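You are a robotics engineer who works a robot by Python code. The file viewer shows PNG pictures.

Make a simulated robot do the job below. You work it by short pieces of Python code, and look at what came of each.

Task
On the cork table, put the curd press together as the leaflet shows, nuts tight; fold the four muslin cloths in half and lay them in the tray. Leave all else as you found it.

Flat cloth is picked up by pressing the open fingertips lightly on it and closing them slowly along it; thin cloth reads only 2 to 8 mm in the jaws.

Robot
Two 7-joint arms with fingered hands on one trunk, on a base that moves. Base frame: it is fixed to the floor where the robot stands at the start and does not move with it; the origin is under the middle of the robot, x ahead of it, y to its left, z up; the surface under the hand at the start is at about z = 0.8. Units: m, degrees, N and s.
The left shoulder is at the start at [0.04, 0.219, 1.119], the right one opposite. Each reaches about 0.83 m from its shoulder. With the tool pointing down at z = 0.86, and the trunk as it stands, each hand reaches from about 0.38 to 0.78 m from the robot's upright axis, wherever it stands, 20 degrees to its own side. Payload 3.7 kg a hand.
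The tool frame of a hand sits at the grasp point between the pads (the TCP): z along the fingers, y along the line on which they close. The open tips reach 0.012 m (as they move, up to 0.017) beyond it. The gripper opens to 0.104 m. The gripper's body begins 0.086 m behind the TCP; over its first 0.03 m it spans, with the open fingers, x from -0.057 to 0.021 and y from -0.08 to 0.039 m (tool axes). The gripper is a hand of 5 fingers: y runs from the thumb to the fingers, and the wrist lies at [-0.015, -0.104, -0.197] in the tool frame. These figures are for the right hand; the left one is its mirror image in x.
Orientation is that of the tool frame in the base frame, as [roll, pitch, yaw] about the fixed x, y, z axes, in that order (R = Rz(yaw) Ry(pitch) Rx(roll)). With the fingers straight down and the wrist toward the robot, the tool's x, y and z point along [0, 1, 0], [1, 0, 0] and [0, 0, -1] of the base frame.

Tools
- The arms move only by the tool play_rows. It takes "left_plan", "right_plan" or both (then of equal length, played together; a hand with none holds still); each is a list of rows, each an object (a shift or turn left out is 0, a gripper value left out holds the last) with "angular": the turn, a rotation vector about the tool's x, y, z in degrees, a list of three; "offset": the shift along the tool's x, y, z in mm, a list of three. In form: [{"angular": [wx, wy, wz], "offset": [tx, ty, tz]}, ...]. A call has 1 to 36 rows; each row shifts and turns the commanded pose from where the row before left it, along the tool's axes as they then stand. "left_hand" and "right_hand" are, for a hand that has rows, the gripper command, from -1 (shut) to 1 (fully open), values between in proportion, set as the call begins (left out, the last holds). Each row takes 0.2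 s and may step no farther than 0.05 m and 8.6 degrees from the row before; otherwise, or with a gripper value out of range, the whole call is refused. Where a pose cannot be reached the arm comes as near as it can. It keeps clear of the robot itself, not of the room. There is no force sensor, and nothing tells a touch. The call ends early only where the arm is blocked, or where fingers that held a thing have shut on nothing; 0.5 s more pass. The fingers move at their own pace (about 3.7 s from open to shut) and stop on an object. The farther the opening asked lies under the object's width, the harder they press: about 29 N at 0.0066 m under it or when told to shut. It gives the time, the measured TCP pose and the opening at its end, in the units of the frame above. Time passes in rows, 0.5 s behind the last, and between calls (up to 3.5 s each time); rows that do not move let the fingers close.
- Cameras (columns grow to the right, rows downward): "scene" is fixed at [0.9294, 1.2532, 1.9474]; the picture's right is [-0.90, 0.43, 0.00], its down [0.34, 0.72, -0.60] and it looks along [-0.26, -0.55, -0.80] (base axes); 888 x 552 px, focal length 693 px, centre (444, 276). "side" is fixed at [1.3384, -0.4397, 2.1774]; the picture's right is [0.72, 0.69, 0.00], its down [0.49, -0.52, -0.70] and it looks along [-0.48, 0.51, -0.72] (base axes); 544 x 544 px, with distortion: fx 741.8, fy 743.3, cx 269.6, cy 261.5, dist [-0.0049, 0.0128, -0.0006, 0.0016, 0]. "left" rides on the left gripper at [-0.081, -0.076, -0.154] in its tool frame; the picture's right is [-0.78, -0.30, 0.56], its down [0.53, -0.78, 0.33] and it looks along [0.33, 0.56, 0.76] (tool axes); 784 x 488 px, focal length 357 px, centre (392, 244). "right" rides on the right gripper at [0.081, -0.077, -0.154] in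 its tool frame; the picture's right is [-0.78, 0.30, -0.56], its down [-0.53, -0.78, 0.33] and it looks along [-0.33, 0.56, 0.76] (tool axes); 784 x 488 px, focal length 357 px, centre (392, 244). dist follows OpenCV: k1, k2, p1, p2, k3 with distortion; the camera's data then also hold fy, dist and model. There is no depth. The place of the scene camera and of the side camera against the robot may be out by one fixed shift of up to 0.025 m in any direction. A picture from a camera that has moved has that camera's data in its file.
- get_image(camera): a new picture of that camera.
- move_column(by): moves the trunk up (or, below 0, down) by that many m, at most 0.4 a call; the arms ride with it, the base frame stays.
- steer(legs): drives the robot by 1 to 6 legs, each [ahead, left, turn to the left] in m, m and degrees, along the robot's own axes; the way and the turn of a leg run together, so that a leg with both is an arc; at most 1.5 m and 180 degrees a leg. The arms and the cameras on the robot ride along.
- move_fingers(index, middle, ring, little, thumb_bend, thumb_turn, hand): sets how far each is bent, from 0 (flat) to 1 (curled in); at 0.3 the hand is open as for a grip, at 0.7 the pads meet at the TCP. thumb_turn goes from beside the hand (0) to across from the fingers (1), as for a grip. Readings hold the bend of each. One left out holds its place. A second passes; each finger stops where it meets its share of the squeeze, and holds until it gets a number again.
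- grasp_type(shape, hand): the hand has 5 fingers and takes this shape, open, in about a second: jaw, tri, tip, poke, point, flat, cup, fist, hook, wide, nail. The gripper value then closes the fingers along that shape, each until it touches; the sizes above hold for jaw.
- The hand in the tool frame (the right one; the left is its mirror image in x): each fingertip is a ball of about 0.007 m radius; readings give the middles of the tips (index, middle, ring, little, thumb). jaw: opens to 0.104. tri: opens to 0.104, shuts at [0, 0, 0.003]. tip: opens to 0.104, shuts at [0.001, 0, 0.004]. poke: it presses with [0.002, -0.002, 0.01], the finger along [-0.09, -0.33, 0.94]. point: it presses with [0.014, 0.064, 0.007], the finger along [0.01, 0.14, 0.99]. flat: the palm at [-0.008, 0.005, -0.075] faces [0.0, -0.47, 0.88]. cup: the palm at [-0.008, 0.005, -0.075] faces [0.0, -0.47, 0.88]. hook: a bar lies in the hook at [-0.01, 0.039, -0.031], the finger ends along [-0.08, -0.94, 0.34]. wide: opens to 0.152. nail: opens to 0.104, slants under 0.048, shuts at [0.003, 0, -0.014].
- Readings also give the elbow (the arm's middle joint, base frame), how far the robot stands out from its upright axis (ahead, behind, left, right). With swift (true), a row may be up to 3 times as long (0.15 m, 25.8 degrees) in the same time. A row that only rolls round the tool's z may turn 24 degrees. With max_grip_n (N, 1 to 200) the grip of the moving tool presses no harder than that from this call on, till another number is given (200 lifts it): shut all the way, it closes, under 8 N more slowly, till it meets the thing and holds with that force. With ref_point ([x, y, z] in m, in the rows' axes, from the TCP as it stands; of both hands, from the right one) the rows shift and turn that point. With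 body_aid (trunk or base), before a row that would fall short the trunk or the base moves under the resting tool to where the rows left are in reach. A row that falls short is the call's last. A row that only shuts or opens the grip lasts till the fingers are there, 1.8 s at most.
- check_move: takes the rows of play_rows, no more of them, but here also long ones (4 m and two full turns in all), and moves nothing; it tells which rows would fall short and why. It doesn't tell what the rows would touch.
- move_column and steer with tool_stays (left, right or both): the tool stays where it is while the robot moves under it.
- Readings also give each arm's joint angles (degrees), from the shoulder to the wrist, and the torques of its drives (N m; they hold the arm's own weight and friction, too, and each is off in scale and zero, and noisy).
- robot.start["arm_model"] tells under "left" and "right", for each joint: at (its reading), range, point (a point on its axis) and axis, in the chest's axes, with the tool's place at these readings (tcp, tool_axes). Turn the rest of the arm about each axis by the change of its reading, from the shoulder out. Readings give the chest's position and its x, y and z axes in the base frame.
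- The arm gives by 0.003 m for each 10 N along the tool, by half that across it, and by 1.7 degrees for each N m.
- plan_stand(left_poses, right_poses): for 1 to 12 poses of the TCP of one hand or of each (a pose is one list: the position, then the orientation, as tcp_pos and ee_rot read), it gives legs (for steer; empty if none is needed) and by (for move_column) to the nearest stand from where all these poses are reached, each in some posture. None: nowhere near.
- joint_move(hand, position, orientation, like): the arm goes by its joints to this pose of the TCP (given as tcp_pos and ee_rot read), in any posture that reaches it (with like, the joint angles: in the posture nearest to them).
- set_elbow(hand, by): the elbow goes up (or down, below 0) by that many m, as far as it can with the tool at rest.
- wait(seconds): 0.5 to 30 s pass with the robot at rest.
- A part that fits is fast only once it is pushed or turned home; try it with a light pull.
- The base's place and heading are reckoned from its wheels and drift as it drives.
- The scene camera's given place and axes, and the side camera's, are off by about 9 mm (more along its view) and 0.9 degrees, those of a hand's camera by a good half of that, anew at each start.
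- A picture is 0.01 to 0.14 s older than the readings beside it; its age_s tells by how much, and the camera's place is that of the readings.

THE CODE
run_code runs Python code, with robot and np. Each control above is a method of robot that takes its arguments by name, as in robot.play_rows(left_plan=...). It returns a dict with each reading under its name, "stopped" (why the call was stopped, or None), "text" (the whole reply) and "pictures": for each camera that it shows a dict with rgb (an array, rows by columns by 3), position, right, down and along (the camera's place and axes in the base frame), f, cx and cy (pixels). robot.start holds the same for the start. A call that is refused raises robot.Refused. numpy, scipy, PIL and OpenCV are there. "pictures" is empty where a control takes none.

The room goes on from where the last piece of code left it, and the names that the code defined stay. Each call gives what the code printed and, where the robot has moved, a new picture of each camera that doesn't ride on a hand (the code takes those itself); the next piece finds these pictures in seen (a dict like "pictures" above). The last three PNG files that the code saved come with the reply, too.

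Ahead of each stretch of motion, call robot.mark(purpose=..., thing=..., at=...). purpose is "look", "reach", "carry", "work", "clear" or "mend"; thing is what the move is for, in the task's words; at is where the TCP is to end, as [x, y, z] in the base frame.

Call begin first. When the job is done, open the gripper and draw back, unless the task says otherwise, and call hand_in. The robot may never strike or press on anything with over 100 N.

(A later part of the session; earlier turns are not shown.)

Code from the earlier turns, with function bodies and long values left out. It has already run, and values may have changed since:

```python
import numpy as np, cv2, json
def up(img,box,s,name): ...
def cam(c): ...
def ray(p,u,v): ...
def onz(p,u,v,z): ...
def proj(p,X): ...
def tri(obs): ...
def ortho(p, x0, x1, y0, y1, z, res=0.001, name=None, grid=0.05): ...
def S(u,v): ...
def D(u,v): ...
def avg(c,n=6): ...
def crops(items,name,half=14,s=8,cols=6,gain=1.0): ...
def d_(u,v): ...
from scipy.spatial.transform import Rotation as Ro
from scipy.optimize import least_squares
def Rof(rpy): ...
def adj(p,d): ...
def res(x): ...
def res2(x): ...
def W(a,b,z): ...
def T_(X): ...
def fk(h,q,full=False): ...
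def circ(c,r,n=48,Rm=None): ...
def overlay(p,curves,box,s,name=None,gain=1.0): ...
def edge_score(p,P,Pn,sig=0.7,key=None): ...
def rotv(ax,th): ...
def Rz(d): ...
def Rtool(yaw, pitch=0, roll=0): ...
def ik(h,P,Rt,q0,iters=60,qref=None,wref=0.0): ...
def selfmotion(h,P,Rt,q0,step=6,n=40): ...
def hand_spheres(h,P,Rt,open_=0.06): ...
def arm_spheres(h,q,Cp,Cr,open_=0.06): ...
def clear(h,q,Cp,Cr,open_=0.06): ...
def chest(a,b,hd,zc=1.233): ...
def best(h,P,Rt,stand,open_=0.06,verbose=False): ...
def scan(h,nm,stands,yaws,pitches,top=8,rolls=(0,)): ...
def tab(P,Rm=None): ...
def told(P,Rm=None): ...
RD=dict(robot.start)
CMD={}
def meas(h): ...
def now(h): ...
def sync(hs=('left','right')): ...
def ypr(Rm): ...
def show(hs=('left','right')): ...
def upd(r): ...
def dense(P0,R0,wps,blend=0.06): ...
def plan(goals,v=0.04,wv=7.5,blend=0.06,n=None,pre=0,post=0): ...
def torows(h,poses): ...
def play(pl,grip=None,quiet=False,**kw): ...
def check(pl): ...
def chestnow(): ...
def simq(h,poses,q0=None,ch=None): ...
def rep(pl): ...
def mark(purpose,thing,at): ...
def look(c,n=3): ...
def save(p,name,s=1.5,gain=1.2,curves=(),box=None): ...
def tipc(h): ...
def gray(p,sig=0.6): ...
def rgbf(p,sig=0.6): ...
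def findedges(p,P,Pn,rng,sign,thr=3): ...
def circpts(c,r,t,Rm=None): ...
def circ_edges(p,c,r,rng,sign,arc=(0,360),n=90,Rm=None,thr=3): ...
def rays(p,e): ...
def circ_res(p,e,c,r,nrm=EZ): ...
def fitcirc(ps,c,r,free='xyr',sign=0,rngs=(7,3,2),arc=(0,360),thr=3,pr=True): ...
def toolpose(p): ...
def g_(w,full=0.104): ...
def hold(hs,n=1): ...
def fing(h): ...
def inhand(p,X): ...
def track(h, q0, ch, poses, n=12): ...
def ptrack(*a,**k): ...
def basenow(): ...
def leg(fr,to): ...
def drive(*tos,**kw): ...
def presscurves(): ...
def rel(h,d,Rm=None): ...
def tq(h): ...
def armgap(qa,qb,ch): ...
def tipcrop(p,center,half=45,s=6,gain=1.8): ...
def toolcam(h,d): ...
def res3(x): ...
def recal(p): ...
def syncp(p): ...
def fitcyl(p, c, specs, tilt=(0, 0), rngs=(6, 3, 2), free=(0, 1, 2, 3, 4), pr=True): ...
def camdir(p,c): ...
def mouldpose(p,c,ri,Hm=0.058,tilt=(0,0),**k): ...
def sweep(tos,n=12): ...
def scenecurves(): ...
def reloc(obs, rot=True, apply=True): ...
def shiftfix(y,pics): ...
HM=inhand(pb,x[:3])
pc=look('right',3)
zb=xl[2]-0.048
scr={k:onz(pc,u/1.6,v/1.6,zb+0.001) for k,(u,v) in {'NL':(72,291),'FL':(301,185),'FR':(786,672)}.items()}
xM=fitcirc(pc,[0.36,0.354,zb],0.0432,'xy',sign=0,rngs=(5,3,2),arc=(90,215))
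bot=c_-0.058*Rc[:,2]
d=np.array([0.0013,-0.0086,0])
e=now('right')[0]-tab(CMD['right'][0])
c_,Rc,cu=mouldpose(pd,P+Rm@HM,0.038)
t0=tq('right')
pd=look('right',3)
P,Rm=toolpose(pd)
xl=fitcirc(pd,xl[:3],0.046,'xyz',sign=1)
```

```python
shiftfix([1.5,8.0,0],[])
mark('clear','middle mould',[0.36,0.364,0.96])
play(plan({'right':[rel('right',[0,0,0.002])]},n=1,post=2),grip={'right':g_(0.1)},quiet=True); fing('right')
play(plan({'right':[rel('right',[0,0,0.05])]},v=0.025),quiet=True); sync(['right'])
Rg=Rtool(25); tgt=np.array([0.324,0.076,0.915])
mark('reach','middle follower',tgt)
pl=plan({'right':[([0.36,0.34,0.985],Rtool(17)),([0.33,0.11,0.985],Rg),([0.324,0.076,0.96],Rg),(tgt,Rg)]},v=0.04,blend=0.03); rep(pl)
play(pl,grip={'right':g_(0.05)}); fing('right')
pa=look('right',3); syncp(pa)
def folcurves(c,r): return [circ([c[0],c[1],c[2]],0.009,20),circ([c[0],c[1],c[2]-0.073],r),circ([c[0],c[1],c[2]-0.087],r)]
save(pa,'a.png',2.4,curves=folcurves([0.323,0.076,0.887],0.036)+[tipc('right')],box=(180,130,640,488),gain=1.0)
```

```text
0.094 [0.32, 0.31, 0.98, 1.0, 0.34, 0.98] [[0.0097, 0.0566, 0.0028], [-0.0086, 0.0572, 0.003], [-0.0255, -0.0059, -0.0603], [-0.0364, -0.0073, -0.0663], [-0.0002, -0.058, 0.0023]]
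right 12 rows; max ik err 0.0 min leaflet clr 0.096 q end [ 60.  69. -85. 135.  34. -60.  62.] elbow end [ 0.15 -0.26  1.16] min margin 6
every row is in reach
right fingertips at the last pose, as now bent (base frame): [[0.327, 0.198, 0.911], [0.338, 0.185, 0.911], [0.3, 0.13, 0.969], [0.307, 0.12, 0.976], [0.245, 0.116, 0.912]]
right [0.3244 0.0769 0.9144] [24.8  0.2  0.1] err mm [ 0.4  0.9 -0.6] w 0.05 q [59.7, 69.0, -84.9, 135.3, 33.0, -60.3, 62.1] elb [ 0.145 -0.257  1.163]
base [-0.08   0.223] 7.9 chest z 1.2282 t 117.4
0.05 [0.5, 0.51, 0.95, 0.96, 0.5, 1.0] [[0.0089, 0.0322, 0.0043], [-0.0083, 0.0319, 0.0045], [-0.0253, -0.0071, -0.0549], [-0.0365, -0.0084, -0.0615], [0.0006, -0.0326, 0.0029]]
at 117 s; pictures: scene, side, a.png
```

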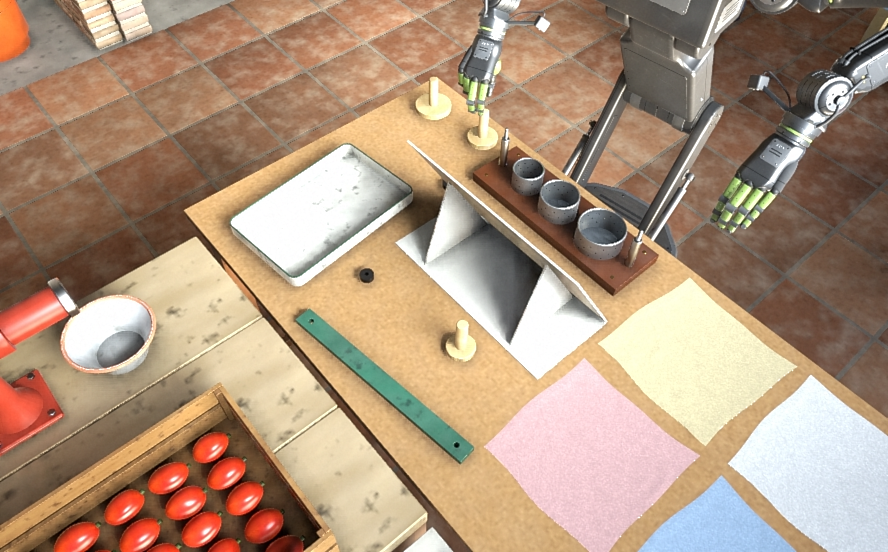

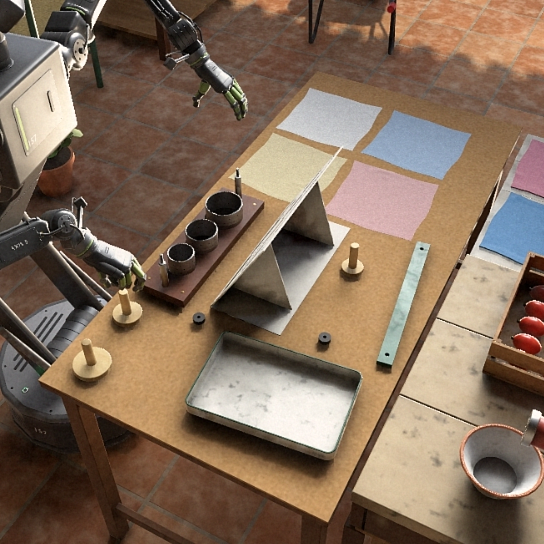

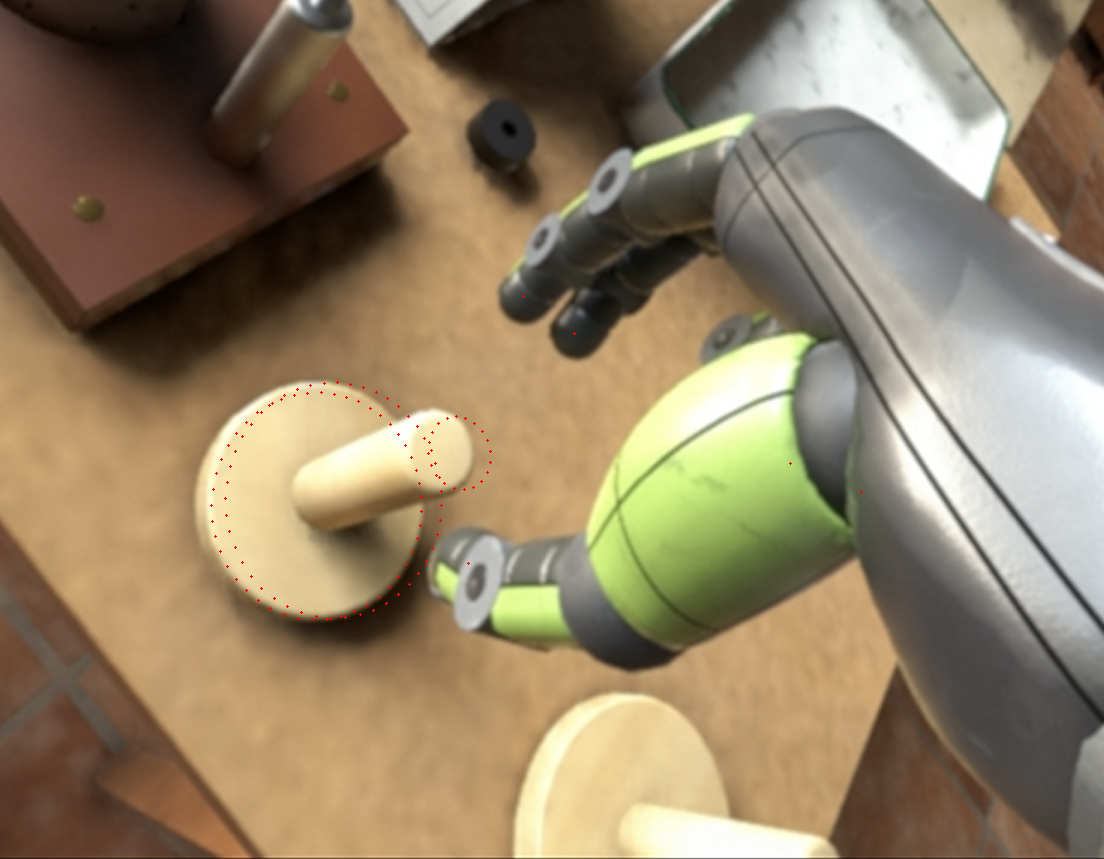

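```python
def sil_edges(p,c,ax,r,z0,z1,rng,side,sign=0,n=16,thr=1.5):
    P=np.array(c)+np.linspace(z0,z1,n)[:,None]*ax; v=P-p['position']; v-=(v@ax)[:,None]*ax; D_=np.linalg.norm(v,axis=1,keepdims=True); v/=D_
    t=np.cross(ax,v)*side; Q=P+r*(t*np.sqrt(1-(r/D_)**2)-v*r/D_)
    uv=proj(p,Q); tg=proj(p,Q+ax*1e-4)-uv; ou=proj(p,Q+t*1e-4)-uv; nn=np.stack([tg[:,1],-tg[:,0]],1); nn*=np.sign((nn*ou).sum(1))[:,None]; nn/=np.linalg.norm(nn,axis=1,keepdims=True)
    dep=(Q-p['position'])@p['along']; Qn=Q+(nn[:,:1]*p['right']+nn[:,1:]*p['down'])*dep[:,None]/p['f']
    e,ok=findedges(p,Q,Qn,rng,sign,thr); return e[ok],Q
def sil_res(p,e,c,ax,r):
    d=rays(p,e); n=np.cross(d,ax); n/=np.linalg.norm(n,axis=1,keepdims=True); return abs(n@(np.array(c)-p['position']))-r
def fitrev(ps,par,specs,free,rngs=(8,3,2),pr=True,prior={}):
    # par: dict with x,y,z (m), ta,tb (deg) and sizes; specs(par,p) -> list of ('c',dz,r,sign,arc) / ('s',z0,z1,r,side,sign)
    par=dict(par); ps=ps if isinstance(ps,list) else [ps]; sc_=np.array([1 if k in('ta','tb') else 1000 for k in free])
    def geo(q): return np.array([q['x'],q['y'],q['z']]),Ro.from_rotvec(np.radians([q.get('ta',0),q.get('tb',0),0])).as_matrix()
    for rng in rngs:
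        c,Rm=geo(par);E=[]
        for p in ps:
            for i,sp in enumerate(specs(par,p)):
                e=circ_edges(p,c+Rm[:,2]*sp[1],sp[2],rng,sp[3],sp[4],n=max(8,int((sp[4][1]-sp[4][0])/5)),Rm=Rm,thr=1.5) if sp[0]=='c' else sil_edges(p,c,Rm[:,2],sp[3],sp[1],sp[2],rng,sp[4],sp[5])[0]
                if len(e): E.append((p,i,e))
        def f(y):
            q={**par,**dict(zip(free,y/sc_))};c,Rm=geo(q);r=[]
            for p,i,e in E:
                sp=specs(q,p)[i]; r.append(1000*(circ_res(p,e,c+Rm[:,2]*sp[1],sp[2],Rm[:,2]) if sp[0]=='c' else sil_res(p,e,c,Rm[:,2],sp[3])))
            r.append([(q[k]-m)/sg*0.3 for k,(m,sg) in prior.items()])
            return np.concatenate(r)
        s_=least_squares(f,np.array([par.get(k,0) for k in free])*sc_,loss='cauchy',f_scale=0.3); par.update(zip(free,s_.x/sc_))
    rr=f(s_.x);c,Rm=geo(par)
    if pr: print('  rev',{k:round(float(par[k]),4) for k in free},'n',len(rr),'inl',(abs(rr)<0.4).sum())
    cu=[]
    for sp in specs(par,ps[0]):
        cu.append(circpts(c+Rm[:,2]*sp[1],sp[2],np.radians(np.arange(sp[4][0],sp[4][1],6 if sp[2]>0.02 else 18)),Rm) if sp[0]=='c' else sil_edges(ps[0],c,Rm[:,2],sp[3],sp[1],sp[2],2,sp[4])[1])
    par['c']=c;par['R']=Rm;par['cu']=cu
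    return par
def folspec(q,p):
    a=camdir(p,[q['x'],q['y'],q['z']])
    return [('c',0,q['r'],0,(a-75,a+75)),('c',q['t'],q['r'],0,(a+100,a+160)),('c',q['t'],q['r'],0,(a+200,a+260)),('c',q['H'],q['rs'],0,(a+100,a+260)),('s',0.035,0.075,q['rs'],1,0),('s',0.035,0.075,q['rs'],-1,0),('c',q['t'],q['rs'],0,(a-70,a+70))]
fM=fitrev(pa,dict(x=0.320,y=0.080,z=0.80,r=0.0355,t=0.014,H=0.087,rs=0.0102),folspec,['x','y','r','t','H','rs'])
save(pa,'a.png',5,curves=fM['cu'],box=(240,260,420,420),gain=0.7)
```

```text
rev {'x': 0.3192, 'y': 0.0798, 'r': 0.0356, 't': 0.0129, 'H': 0.0841, 'rs': 0.0108} n 135 inl 96
at 117 s; pictures: a.png
```

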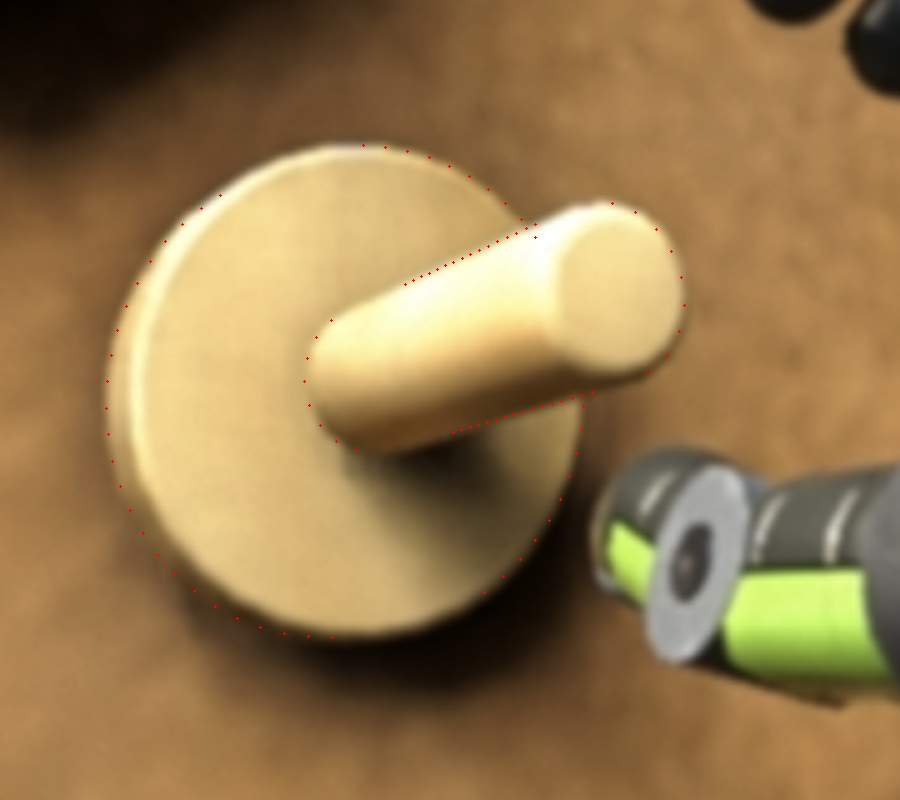

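```python
tgt=np.array([fM['x'],fM['y'],0.872])
mark('reach','middle follower',tgt)
play(plan({'right':[([tgt[0],tgt[1],0.903],Rg),(tgt,Rg)]},v=0.015,blend=0.008),grip={'right':g_(0.036)})
play(hold('right',1),grip={'right':g_(0.013)},max_grip_n=12,quiet=True); fing('right')
def folspec_held(q,p):
    a=camdir(p,[q['x'],q['y'],q['z']])
    return [('c',0,q['r'],0,(a-75,a+60)),('c',q['t'],q['r'],0,(a+200,a+260)),('s',0.025,0.06,q['rs'],1,0),('s',0.025,0.045,q['rs'],-1,0),('c',q['t'],q['rs'],0,(a-70,a+70)),('c',q['t']-0.001,q['r']-0.0005,0,(a-60,a+60))]
pb=look('right',3); f1=fitrev(pb,fM,folspec_held,['x','y','z','ta','tb']); print(inhand(pb,f1['c']).round(4))
save(pb,'a.png',4,curves=f1['cu']+[tipc('right')],box=(250,220,500,420),gain=0.8)
```

```text
right [0.3188 0.0795 0.8717] [25.1 -0.3 -0.1] err mm [-0.4 -0.2 -0.3] w 0.036 q [53.7, 66.3, -87.0, 131.6, 24.9, -57.5, 64.7] elb [ 0.147 -0.251  1.143]
base [-0.08   0.223] 7.9 chest z 1.2282 t 118.8
0.0173 [0.66, 0.65, 0.98, 0.99, 0.63, 1.0] [[0.0077, 0.0133, 0.0031], [-0.0085, 0.0142, 0.0042], [-0.025, -0.0079, -0.0603], [-0.0363, -0.0079, -0.0659], [0.0009, -0.0157, 0.0028]]
  rev {'x': 0.3178, 'y': 0.0802, 'z': 0.8065, 'ta': -1.0182, 'tb': -4.4572} n 109 inl 90
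[ 0.0011 -0.0004  0.0652]
at 120 s; pictures: scene, side, a.png
```

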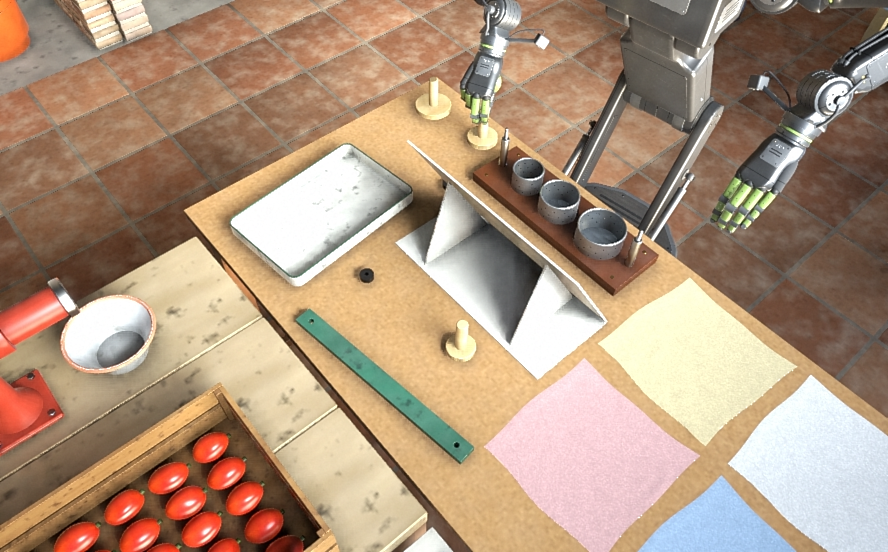

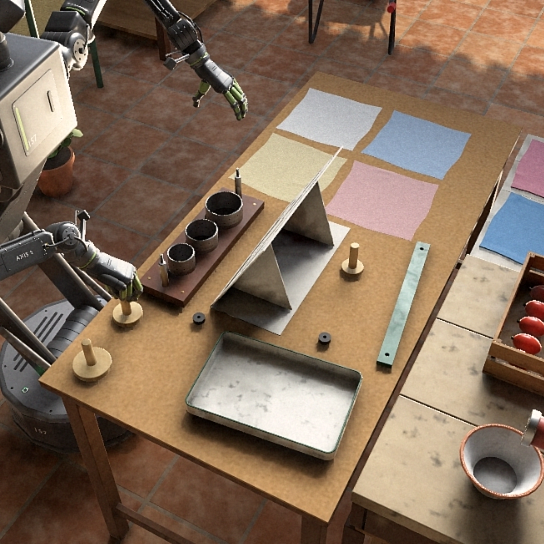

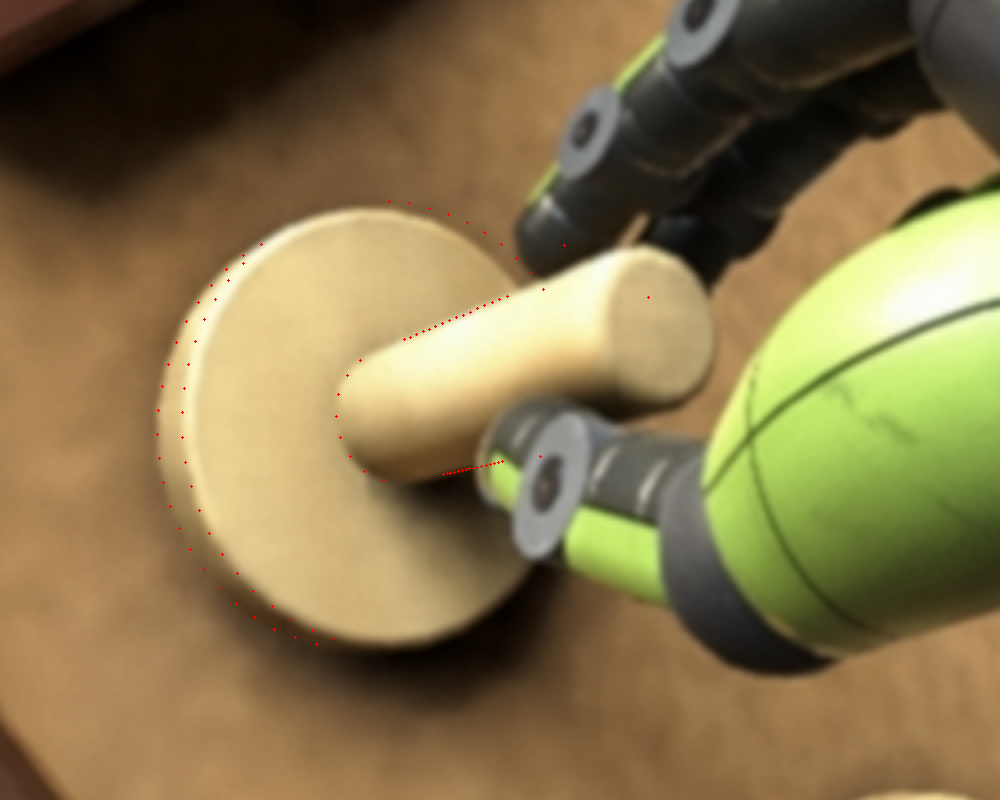

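```python
def folspec_held(q,p):
    a=camdir(p,[q['x'],q['y'],q['z']])
    return [('c',0,q['r'],0,(a-75,a+10)),('c',q['t'],q['r'],0,(a+230,a+280)),('c',q['t'],q['r'],0,(a+75,a+125)),('s',0.03,0.075,q['rs'],1,0),('s',0.025,0.04,q['rs'],-1,0),('c',q['t'],q['rs'],0,(a-70,a+70)),('c',q['H'],q['rs'],0,(a+110,a+260))]
f1=fitrev(pb,fM,folspec_held,['x','y','z','ta','tb'],rngs=(5,3,2)); HF=inhand(pb,f1['c']); print(HF.round(4))
save(pb,'a.png',4,curves=f1['cu'],box=(250,220,500,420),gain=0.8)
Rg=Rtool(18); tgt=np.array([0.360,0.363,0.887])-Rg@np.array([0,0,0.072])
mark('carry','middle follower',tgt)
pl=plan({'right':[([0.319,0.085,1.02],Rtool(25)),([0.345,0.25,1.035],Rg),([tgt[0],tgt[1]-0.003,1.01],Rg),(tgt,Rg)]},v=0.03,blend=0.03); rep(pl)
print(np.array([tab(p_[0]) for p_ in pl['right']]).round(3))
```

```text
rev {'x': 0.3189, 'y': 0.0795, 'z': 0.8011, 'ta': -0.4332, 'tb': -0.3962} n 125 inl 90
[0.0001 0.0003 0.0707]
right 18 rows; max ik err 0.0001 min leaflet clr 0.119 q end [ 74.   9. -87. 102.  38. -88.  81.] elbow end [0.3  0.02 1.14] min margin 3
every row is in reach
right fingertips at the last pose, as now bent (base frame): [[0.254, 0.453, 0.955], [0.265, 0.44, 0.954], [0.255, 0.414, 1.018], [0.261, 0.405, 1.024], [0.234, 0.431, 0.955]]
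[[0.319 0.08  0.881]
 [0.319 0.081 0.902]
 [0.319 0.082 0.93 ]
 [0.319 0.083 0.959]
 [0.319 0.084 0.988]
 [0.32  0.094 1.014]
 [0.325 0.12  1.023]
 [0.329 0.148 1.026]
 [0.333 0.177 1.028]
 [0.338 0.205 1.031]
 [0.342 0.233 1.033]
 [0.347 0.262 1.031]
 [0.35  0.29  1.026]
 [0.354 0.317 1.02 ]
 [0.358 0.344 1.011]
 [0.36  0.361 0.989]
 [0.36  0.362 0.968]
 [0.36  0.363 0.959]]
at 120 s; pictures: scene, side, a.png
```

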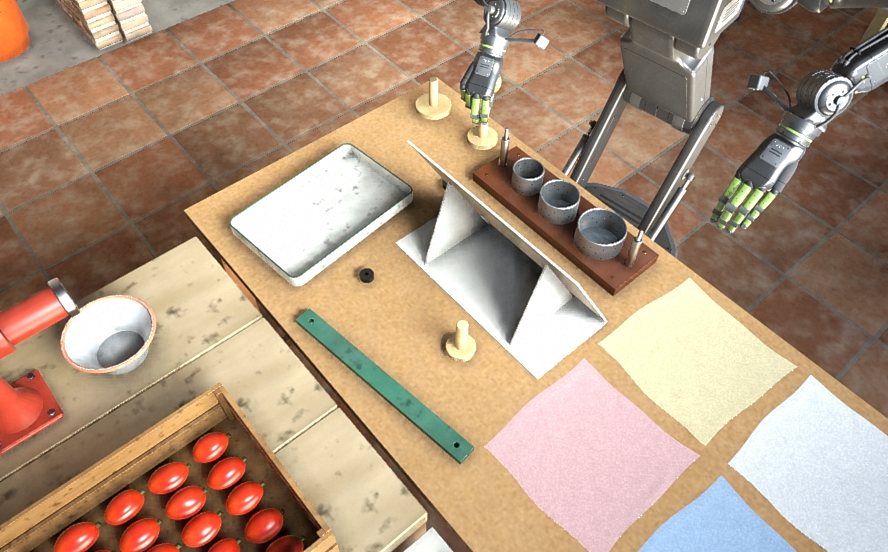

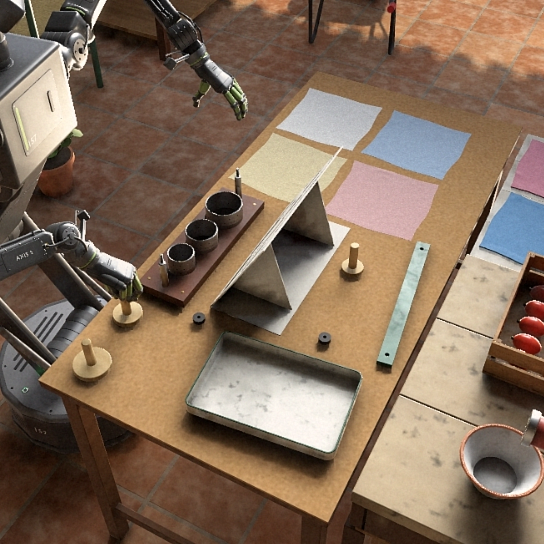

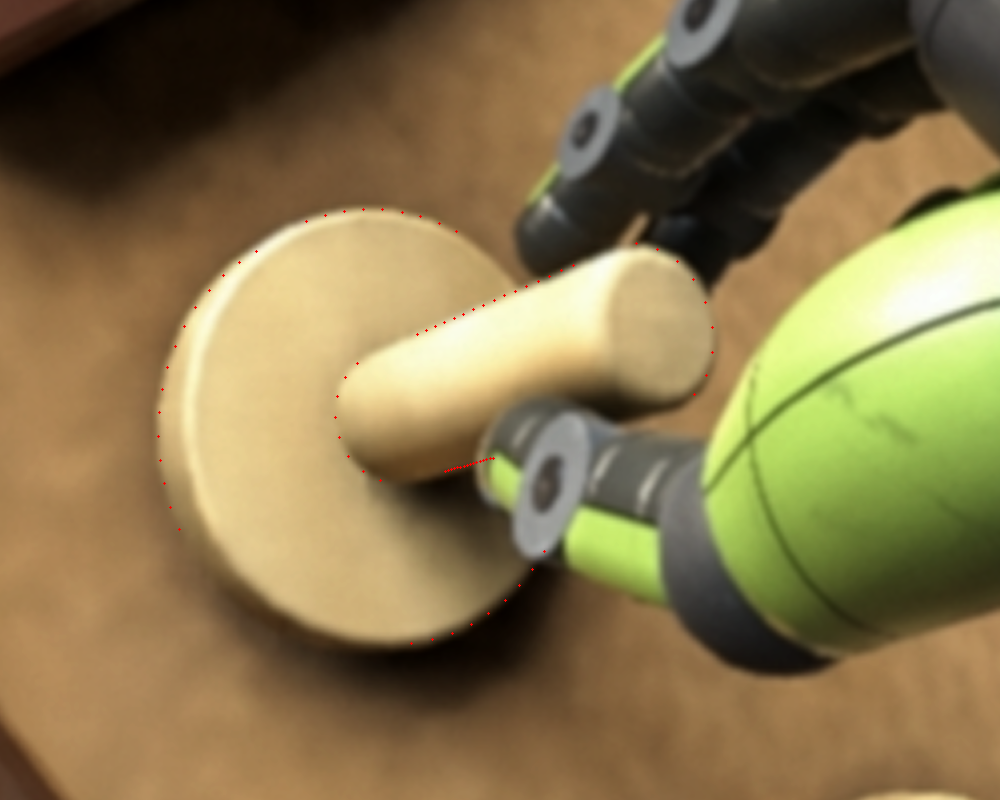

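```python
play(pl); fing('right')
pc=look('right',3); syncp(pc); P,Rm=toolpose(pc); c=P+Rm@HF
f2=fitrev(pc,{**f1,'x':c[0],'y':c[1],'z':c[2],'ta':0,'tb':0},folspec_held,['x','y','z','ta','tb'],rngs=(7,3,2)); print(inhand(pc,f2['c']).round(4))
xl=fitcirc(pc,[0.360,0.477,0.873],0.046,'xyz',sign=1,rngs=(8,3,2))
xm=fitcirc(pc,[xl[0],xl[1]-0.1135,xl[2]],0.038,'xy',sign=1,rngs=(5,3,2),arc=(70,230))
save(pc,'a.png',2.8,curves=f2['cu']+[circ(xl[:3],xl[3]),circ(xm[:3],xm[3])],box=(100,110,540,460),gain=1.0)
```

```text
right [0.359  0.3632 0.9581] [18.3 -0.1 -0.1] err mm [-1.   0.2 -0.9] w 0.0162 q [75.1, 9.7, -88.0, 102.8, 38.9, -87.5, 82.1] elb [0.298 0.022 1.148]
base [-0.08   0.223] 7.9 chest z 1.2282 t 124.8
0.0162 [0.66, 0.65, 1.0, 1.0, 0.63, 1.0] [[0.009, 0.0125, 0.0047], [-0.0085, 0.0142, 0.0042], [-0.0254, -0.0046, -0.0659], [-0.0374, -0.0058, -0.0705], [-0.0003, -0.0168, 0.0022]]
  rev {'x': 0.3574, 'y': 0.3619, 'z': 0.8886, 'ta': -1.1116, 'tb': 1.3207} n 124 inl 90
[-0.0004 -0.0018  0.0697]
  fit [0.3601 0.4772 0.873  0.046 ] n 90 inl 77 med 0.2
  fit [0.3611 0.3624 0.873  0.038 ] n 82 inl 77 med 0.17
at 125 s; pictures: scene, side, a.png
```

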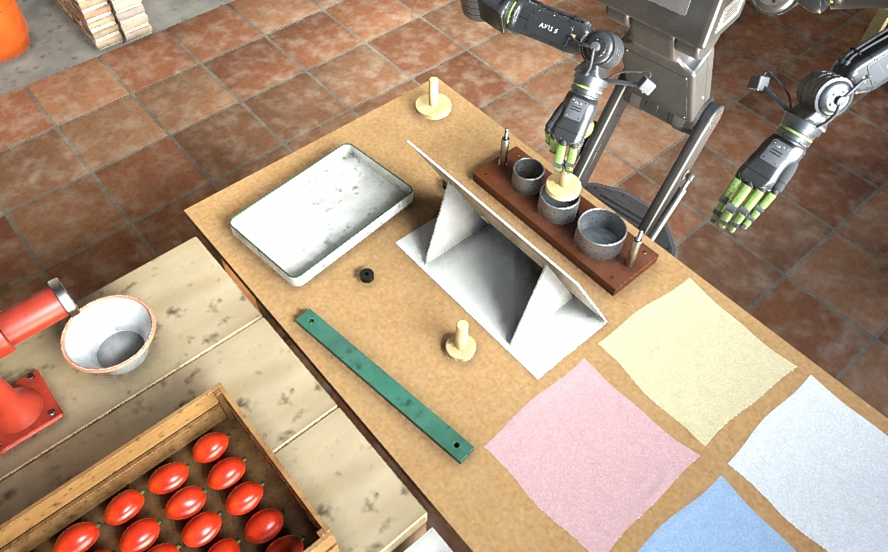

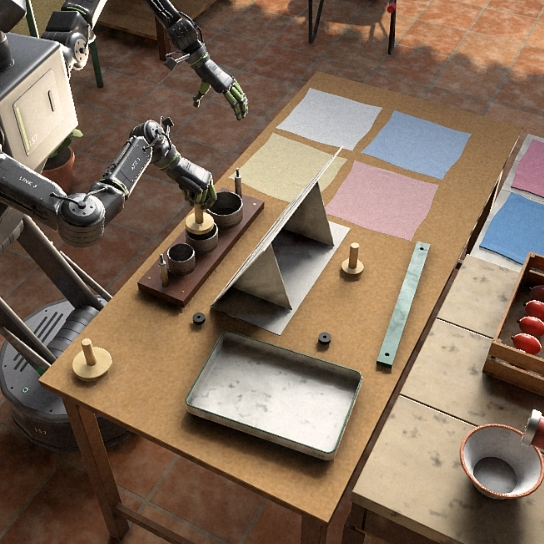

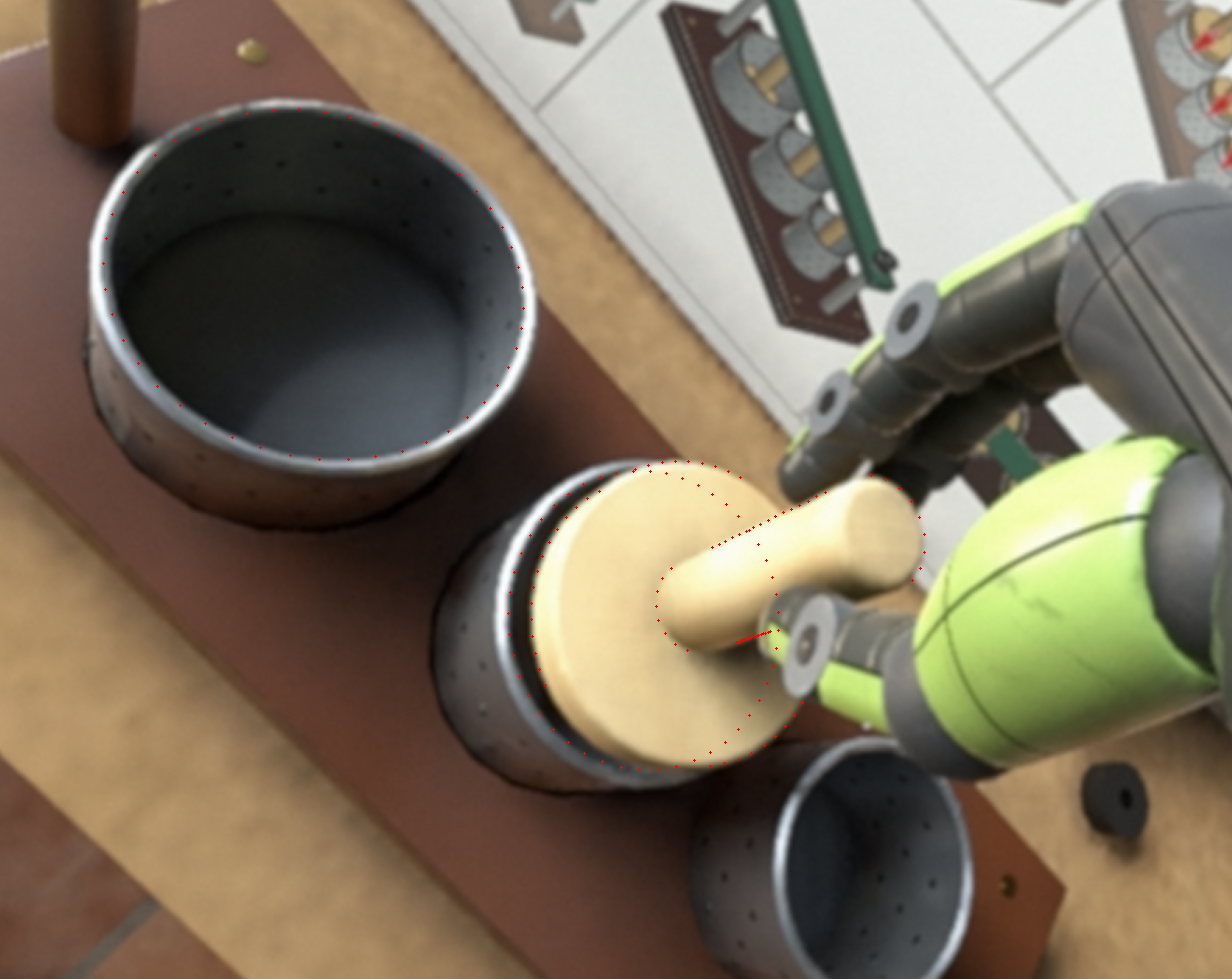

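```python
def err(h): return (now(h)[0]-tab(CMD[h][0]))*1000
def insert(h,d,dz1,dz2,v1=0.007,v2=0.012):
    t0=tq(h)
    play(plan({h:[rel(h,d+[0,0,-0.005]),rel(h,d+[0,0,-dz1])]},v=v1,blend=0.003),quiet=True); e=err(h); print('entered',e.round(1),(tq(h)-t0).round(1))
    if e[2]<1.5:
        play(plan({h:[rel(h,[0,0,-(dz2-dz1)])]},v=v2)); print((tq(h)-t0).round(1)); fing(h)
d=np.array([0.0033,0.0007,0]); mark('carry','middle follower',rel('right',d+[0,0,-0.0735])[0])
insert('right',d,0.023,0.0735)
pd=look('right',3); save(pd,'a.png',2.4,box=(100,60,600,460),gain=1.2)
```

```text
entered [ 0.1 -0.3  0.5] [ 0.1  0.2 -0.3  0.4 -0.1  0.1  0.1]
right [0.3623 0.3637 0.8867] [18.4 -0.  -0.1] err mm [ 0.  -0.1  1.9] w 0.0166 q [68.6, 9.3, -93.3, 97.3, 31.2, -80.4, 83.5] elb [0.286 0.022 1.112]
base [-0.08   0.223] 7.9 chest z 1.2278 t 128.2
[-1.1 -0.9 -1.4  0.6  0.3 -0.1  0. ]
0.0166 [0.66, 0.66, 1.0, 1.0, 0.63, 1.0] [[0.0081, 0.0132, 0.0033], [-0.0087, 0.0132, 0.0033], [-0.0254, -0.0046, -0.0659], [-0.0374, -0.0058, -0.0705], [-0.0003, -0.0168, 0.0022]]
at 128 s; pictures: scene, side, a.png
```

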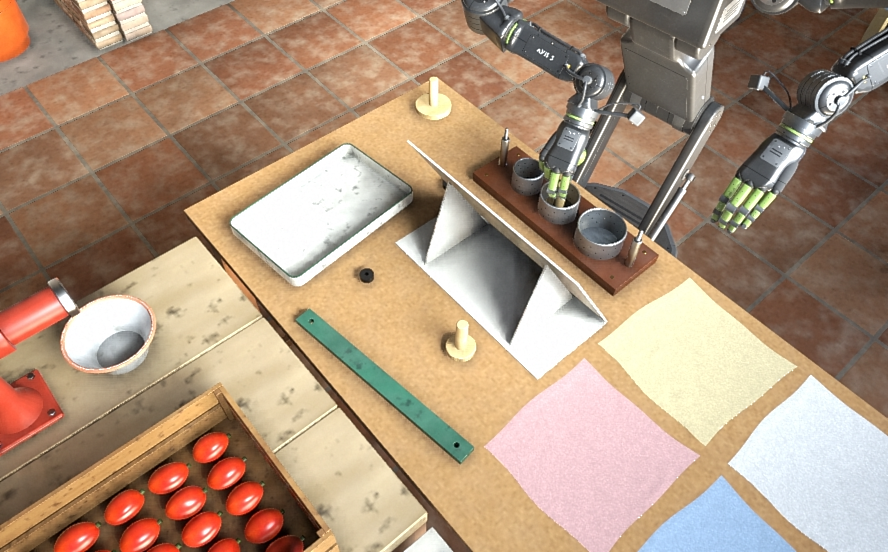

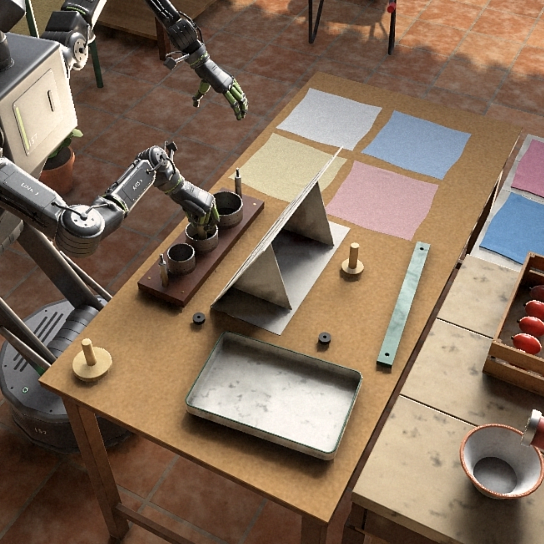

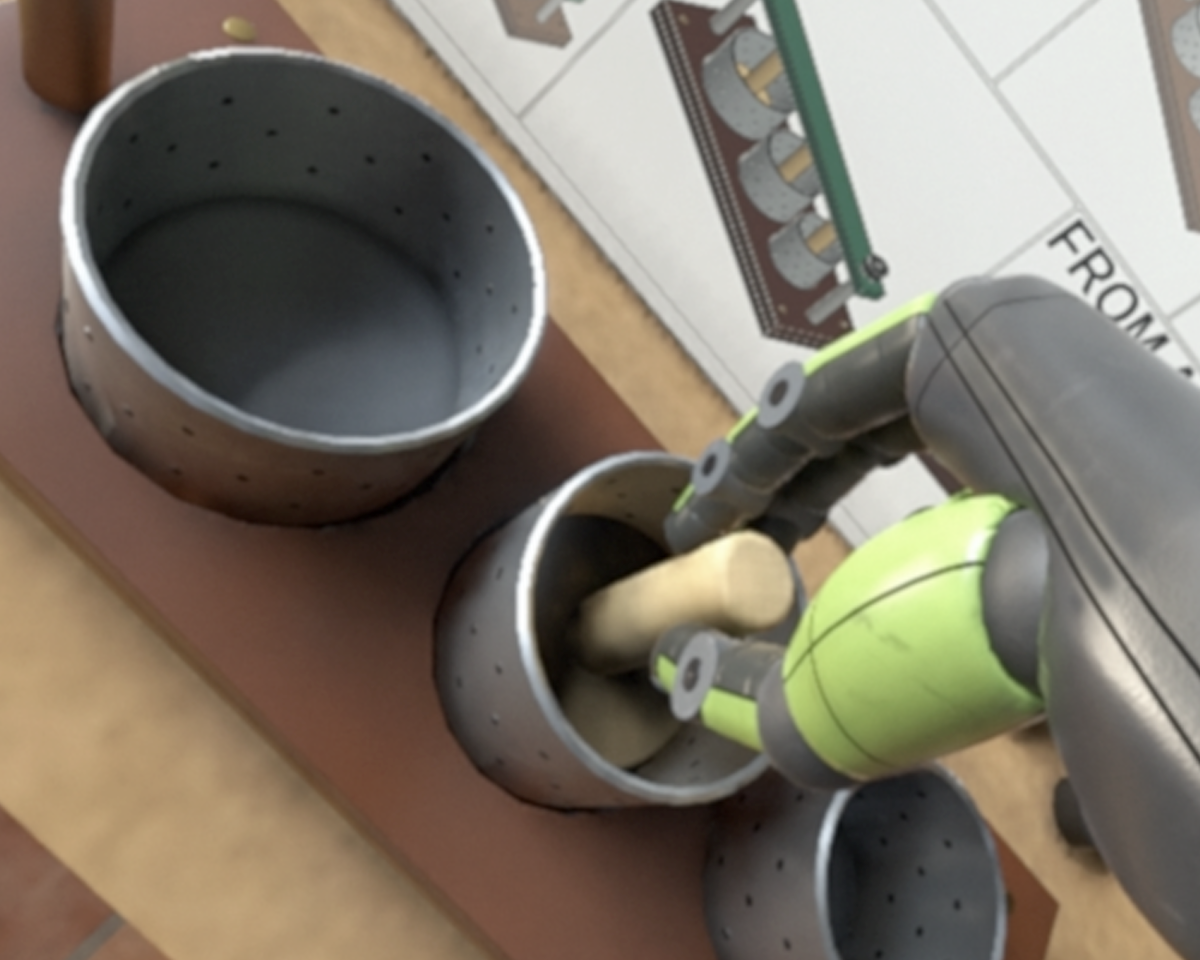

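```python
mark('clear','middle follower',[0.36,0.364,0.96])
play(plan({'right':[rel('right',[0,0,0.002])]},n=1,post=1),grip={'right':g_(0.045)},quiet=True); fing('right'); 
Rg=Rtool(25); tgt=np.array([0.334,-0.076,0.915])
mark('reach','large follower',tgt)
pl=plan({'right':[([0.362,0.36,0.97],Rtool(18)),([0.35,0.15,0.98],Rg),([0.334,-0.07,0.96],Rg),(tgt,Rg)]},v=0.04,blend=0.025); rep(pl)
play(pl); fing('right')
pa=look('right',3); syncp(pa)
fL=fitrev(pa,dict(x=0.334,y=-0.076,z=0.80,r=0.0435,t=0.013,H=0.0843,rs=0.0108),folspec,['x','y'],rngs=(14,8,4))
fL=fitrev(pa,fL,folspec,['x','y','z','r'],rngs=(4,3,2))
save(pa,'a.png',3.5,curves=fL['cu'],box=(200,230,480,460),gain=0.8)
```

```text
0.0346 [0.57, 0.56, 1.0, 1.0, 0.56, 1.0] [[0.0087, 0.0233, 0.0044], [-0.0092, 0.0249, 0.0034], [-0.0243, -0.0048, -0.0642], [-0.0372, -0.0075, -0.068], [0.0001, -0.0271, 0.0028]]
right 16 rows; max ik err 0.0 min leaflet clr 0.087 q end [ 66.  94. -93. 126.  56. -34.  31.] elbow end [ 0.03 -0.3   1.23] min margin 9
every row is in reach
right fingertips at the last pose, as now bent (base frame): [[0.353, 0.034, 0.91], [0.366, 0.02, 0.91], [0.35, -0.015, 0.976], [0.356, -0.024, 0.981], [0.315, -0.011, 0.911]]
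right [ 0.3318 -0.0771  0.9143] [24.6 -0.2  0.3] err mm [-2.2 -1.1 -0.7] w 0.0464 q [61.5, 94.1, -88.5, 125.5, 55.9, -33.1, 31.0] elb [ 0.033 -0.303  1.231]
base [-0.08   0.223] 7.9 chest z 1.2285 t 132.8
0.0464 [0.53, 0.53, 0.95, 0.96, 0.52, 1.0] [[0.0093, 0.0309, 0.0037], [-0.009, 0.0301, 0.0036], [-0.0247, -0.0068, -0.0553], [-0.0359, -0.0082, -0.0617], [0.0001, -0.0315, 0.0028]]
  rev {'x': 0.3346, 'y': -0.0821} n 138 inl 94
  rev {'x': 0.3347, 'y': -0.0821, 'z': 0.7999, 'r': 0.0435} n 140 inl 96
at 133 s; pictures: scene, side, a.png
```

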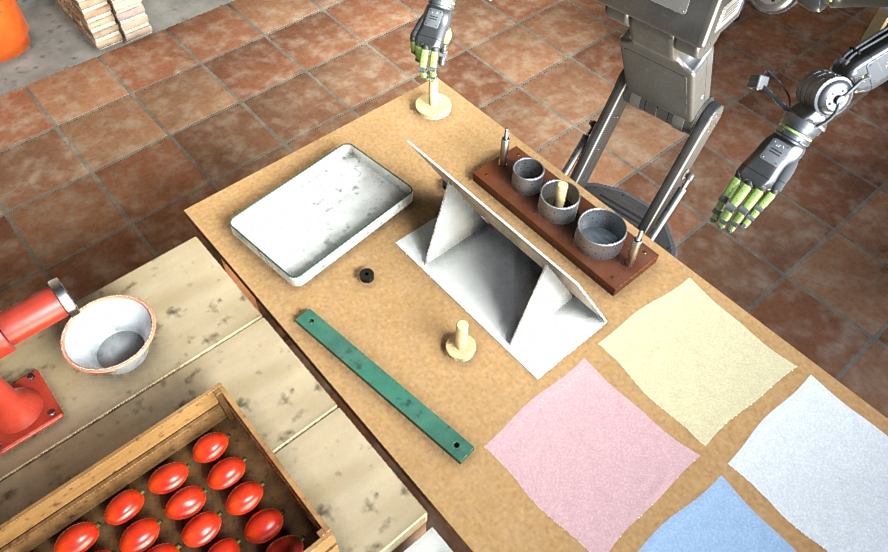

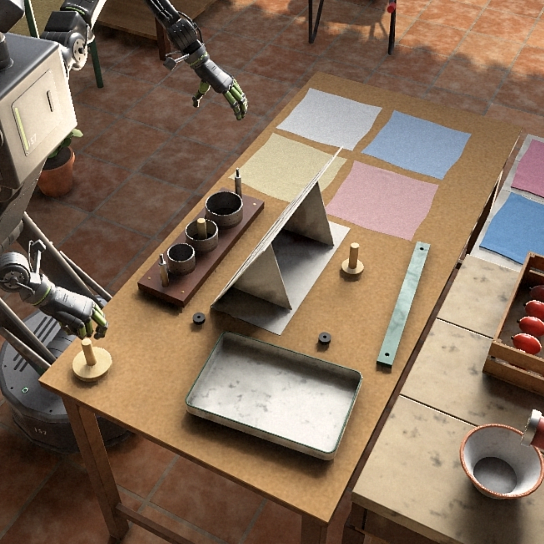

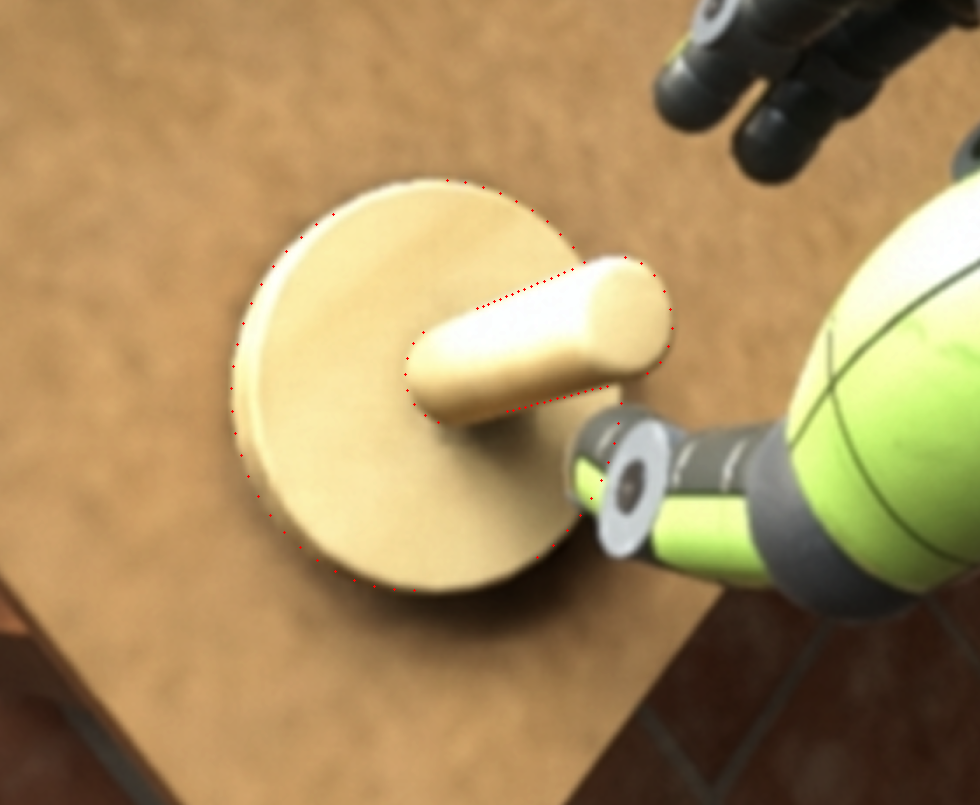

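```python
tgt=np.array([fL['x'],fL['y'],0.872])
mark('reach','large follower',tgt)
play(plan({'right':[([tgt[0],tgt[1],0.903],Rg),(tgt,Rg)]},v=0.015,blend=0.008),grip={'right':g_(0.036)})
play(hold('right',1),grip={'right':g_(0.013)},max_grip_n=12,quiet=True); fing('right')
pb=look('right',3); syncp(pb); f1=fitrev(pb,fL,folspec_held,['x','y','z','ta','tb'],rngs=(5,3,2)); HF=inhand(pb,f1['c']); print(HF.round(4))
Rg=Rtool(26); tgt=np.array([0.360,0.477,0.887])-Rg@np.array([0,0,0.072])
mark('carry','large follower',tgt)
pl=plan({'right':[([0.338,-0.07,1.0],Rtool(25)),([0.36,0.15,1.035],Rg),([0.36,0.3,1.03],Rg),([tgt[0],tgt[1]-0.005,1.0],Rg),(tgt,Rg)]},v=0.036,blend=0.03); rep(pl)
gap=min(armgap(o[0],RD['left_joint angles'],chestnow()) for o in simq('right',pl['right'])); print('arm gap',gap)
if gap>0.03 and RD['right_grip_width']>0.014 and 'every row' in check(pl):
    play(pl); fing('right')
    pc=look('right',3); syncp(pc); P,Rm=toolpose(pc); c=P+Rm@HF
    f2=fitrev(pc,{**f1,'x':c[0],'y':c[1],'z':c[2],'ta':0,'tb':0},folspec_held,['x','y','z','ta','tb'],rngs=(7,3,2)); print(inhand(pc,f2['c']).round(4))
    xl=fitcirc(pc,[0.360,0.477,0.873],0.046,'xy',sign=1,rngs=(7,3,2),arc=(80,240))
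    save(pc,'a.png',2.2,curves=f2['cu']+[circ(xl[:3],xl[3])],box=(0,60,600,488),gain=1.0)
```

```text
right [ 0.3354 -0.0819  0.8715] [25.2 -0.  -0.2] err mm [ 0.7  0.2 -0.5] w 0.036 q [57.5, 90.3, -92.0, 120.6, 46.1, -27.3, 36.9] elb [ 0.051 -0.299  1.219]
base [-0.08   0.223] 7.9 chest z 1.2285 t 134.9
0.0173 [0.65, 0.65, 0.99, 0.99, 0.63, 1.0] [[0.0092, 0.0142, 0.0036], [-0.0091, 0.0143, 0.003], [-0.0248, -0.0071, -0.0596], [-0.036, -0.0069, -0.0654], [0.0002, -0.0147, 0.002]]
  rev {'x': 0.3356, 'y': -0.0815, 'z': 0.8007, 'ta': -0.1852, 'tb': 0.8234} n 124 inl 99
[0.0003 0.0001 0.071 ]
right 22 rows; max ik err 0.0002 min leaflet clr 0.118 q end [ 75. -10. -87.  77.  40. -79.  71.] elbow end [0.28 0.12 1.15] min margin 9
every row is in reach
right fingertips at the last pose, as now bent (base frame): [[0.224, 0.566, 0.956], [0.236, 0.552, 0.957], [0.231, 0.526, 1.021], [0.238, 0.518, 1.026], [0.208, 0.54, 0.958]]
arm gap 0.06226889051045941
right [0.3603 0.4781 0.9594] [26.   0.2  0.2] err mm [0.3 1.1 0.4] w 0.0166 q [78.1, -8.5, -90.2, 79.3, 42.5, -77.3, 74.4] elb [0.282 0.122 1.165]
base [-0.08   0.223] 7.9 chest z 1.2287 t 141.1
0.0166 [0.66, 0.65, 1.0, 1.0, 0.64, 1.0] [[0.0084, 0.0129, 0.004], [-0.01, 0.0146, 0.0027], [-0.0251, -0.004, -0.0652], [-0.0373, -0.0055, -0.0706], [-0.0008, -0.015, 0.0028]]
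  rev {'x': 0.3608, 'y': 0.4783, 'z': 0.8886, 'ta': -0.04, 'tb': 0.353} n 123 inl 91
[-0.0004  0.0001  0.0708]
  fit [0.3601 0.4789 0.873  0.046 ] n 90 inl 76 med 0.1
at 141 s; pictures: scene, side, a.png
```

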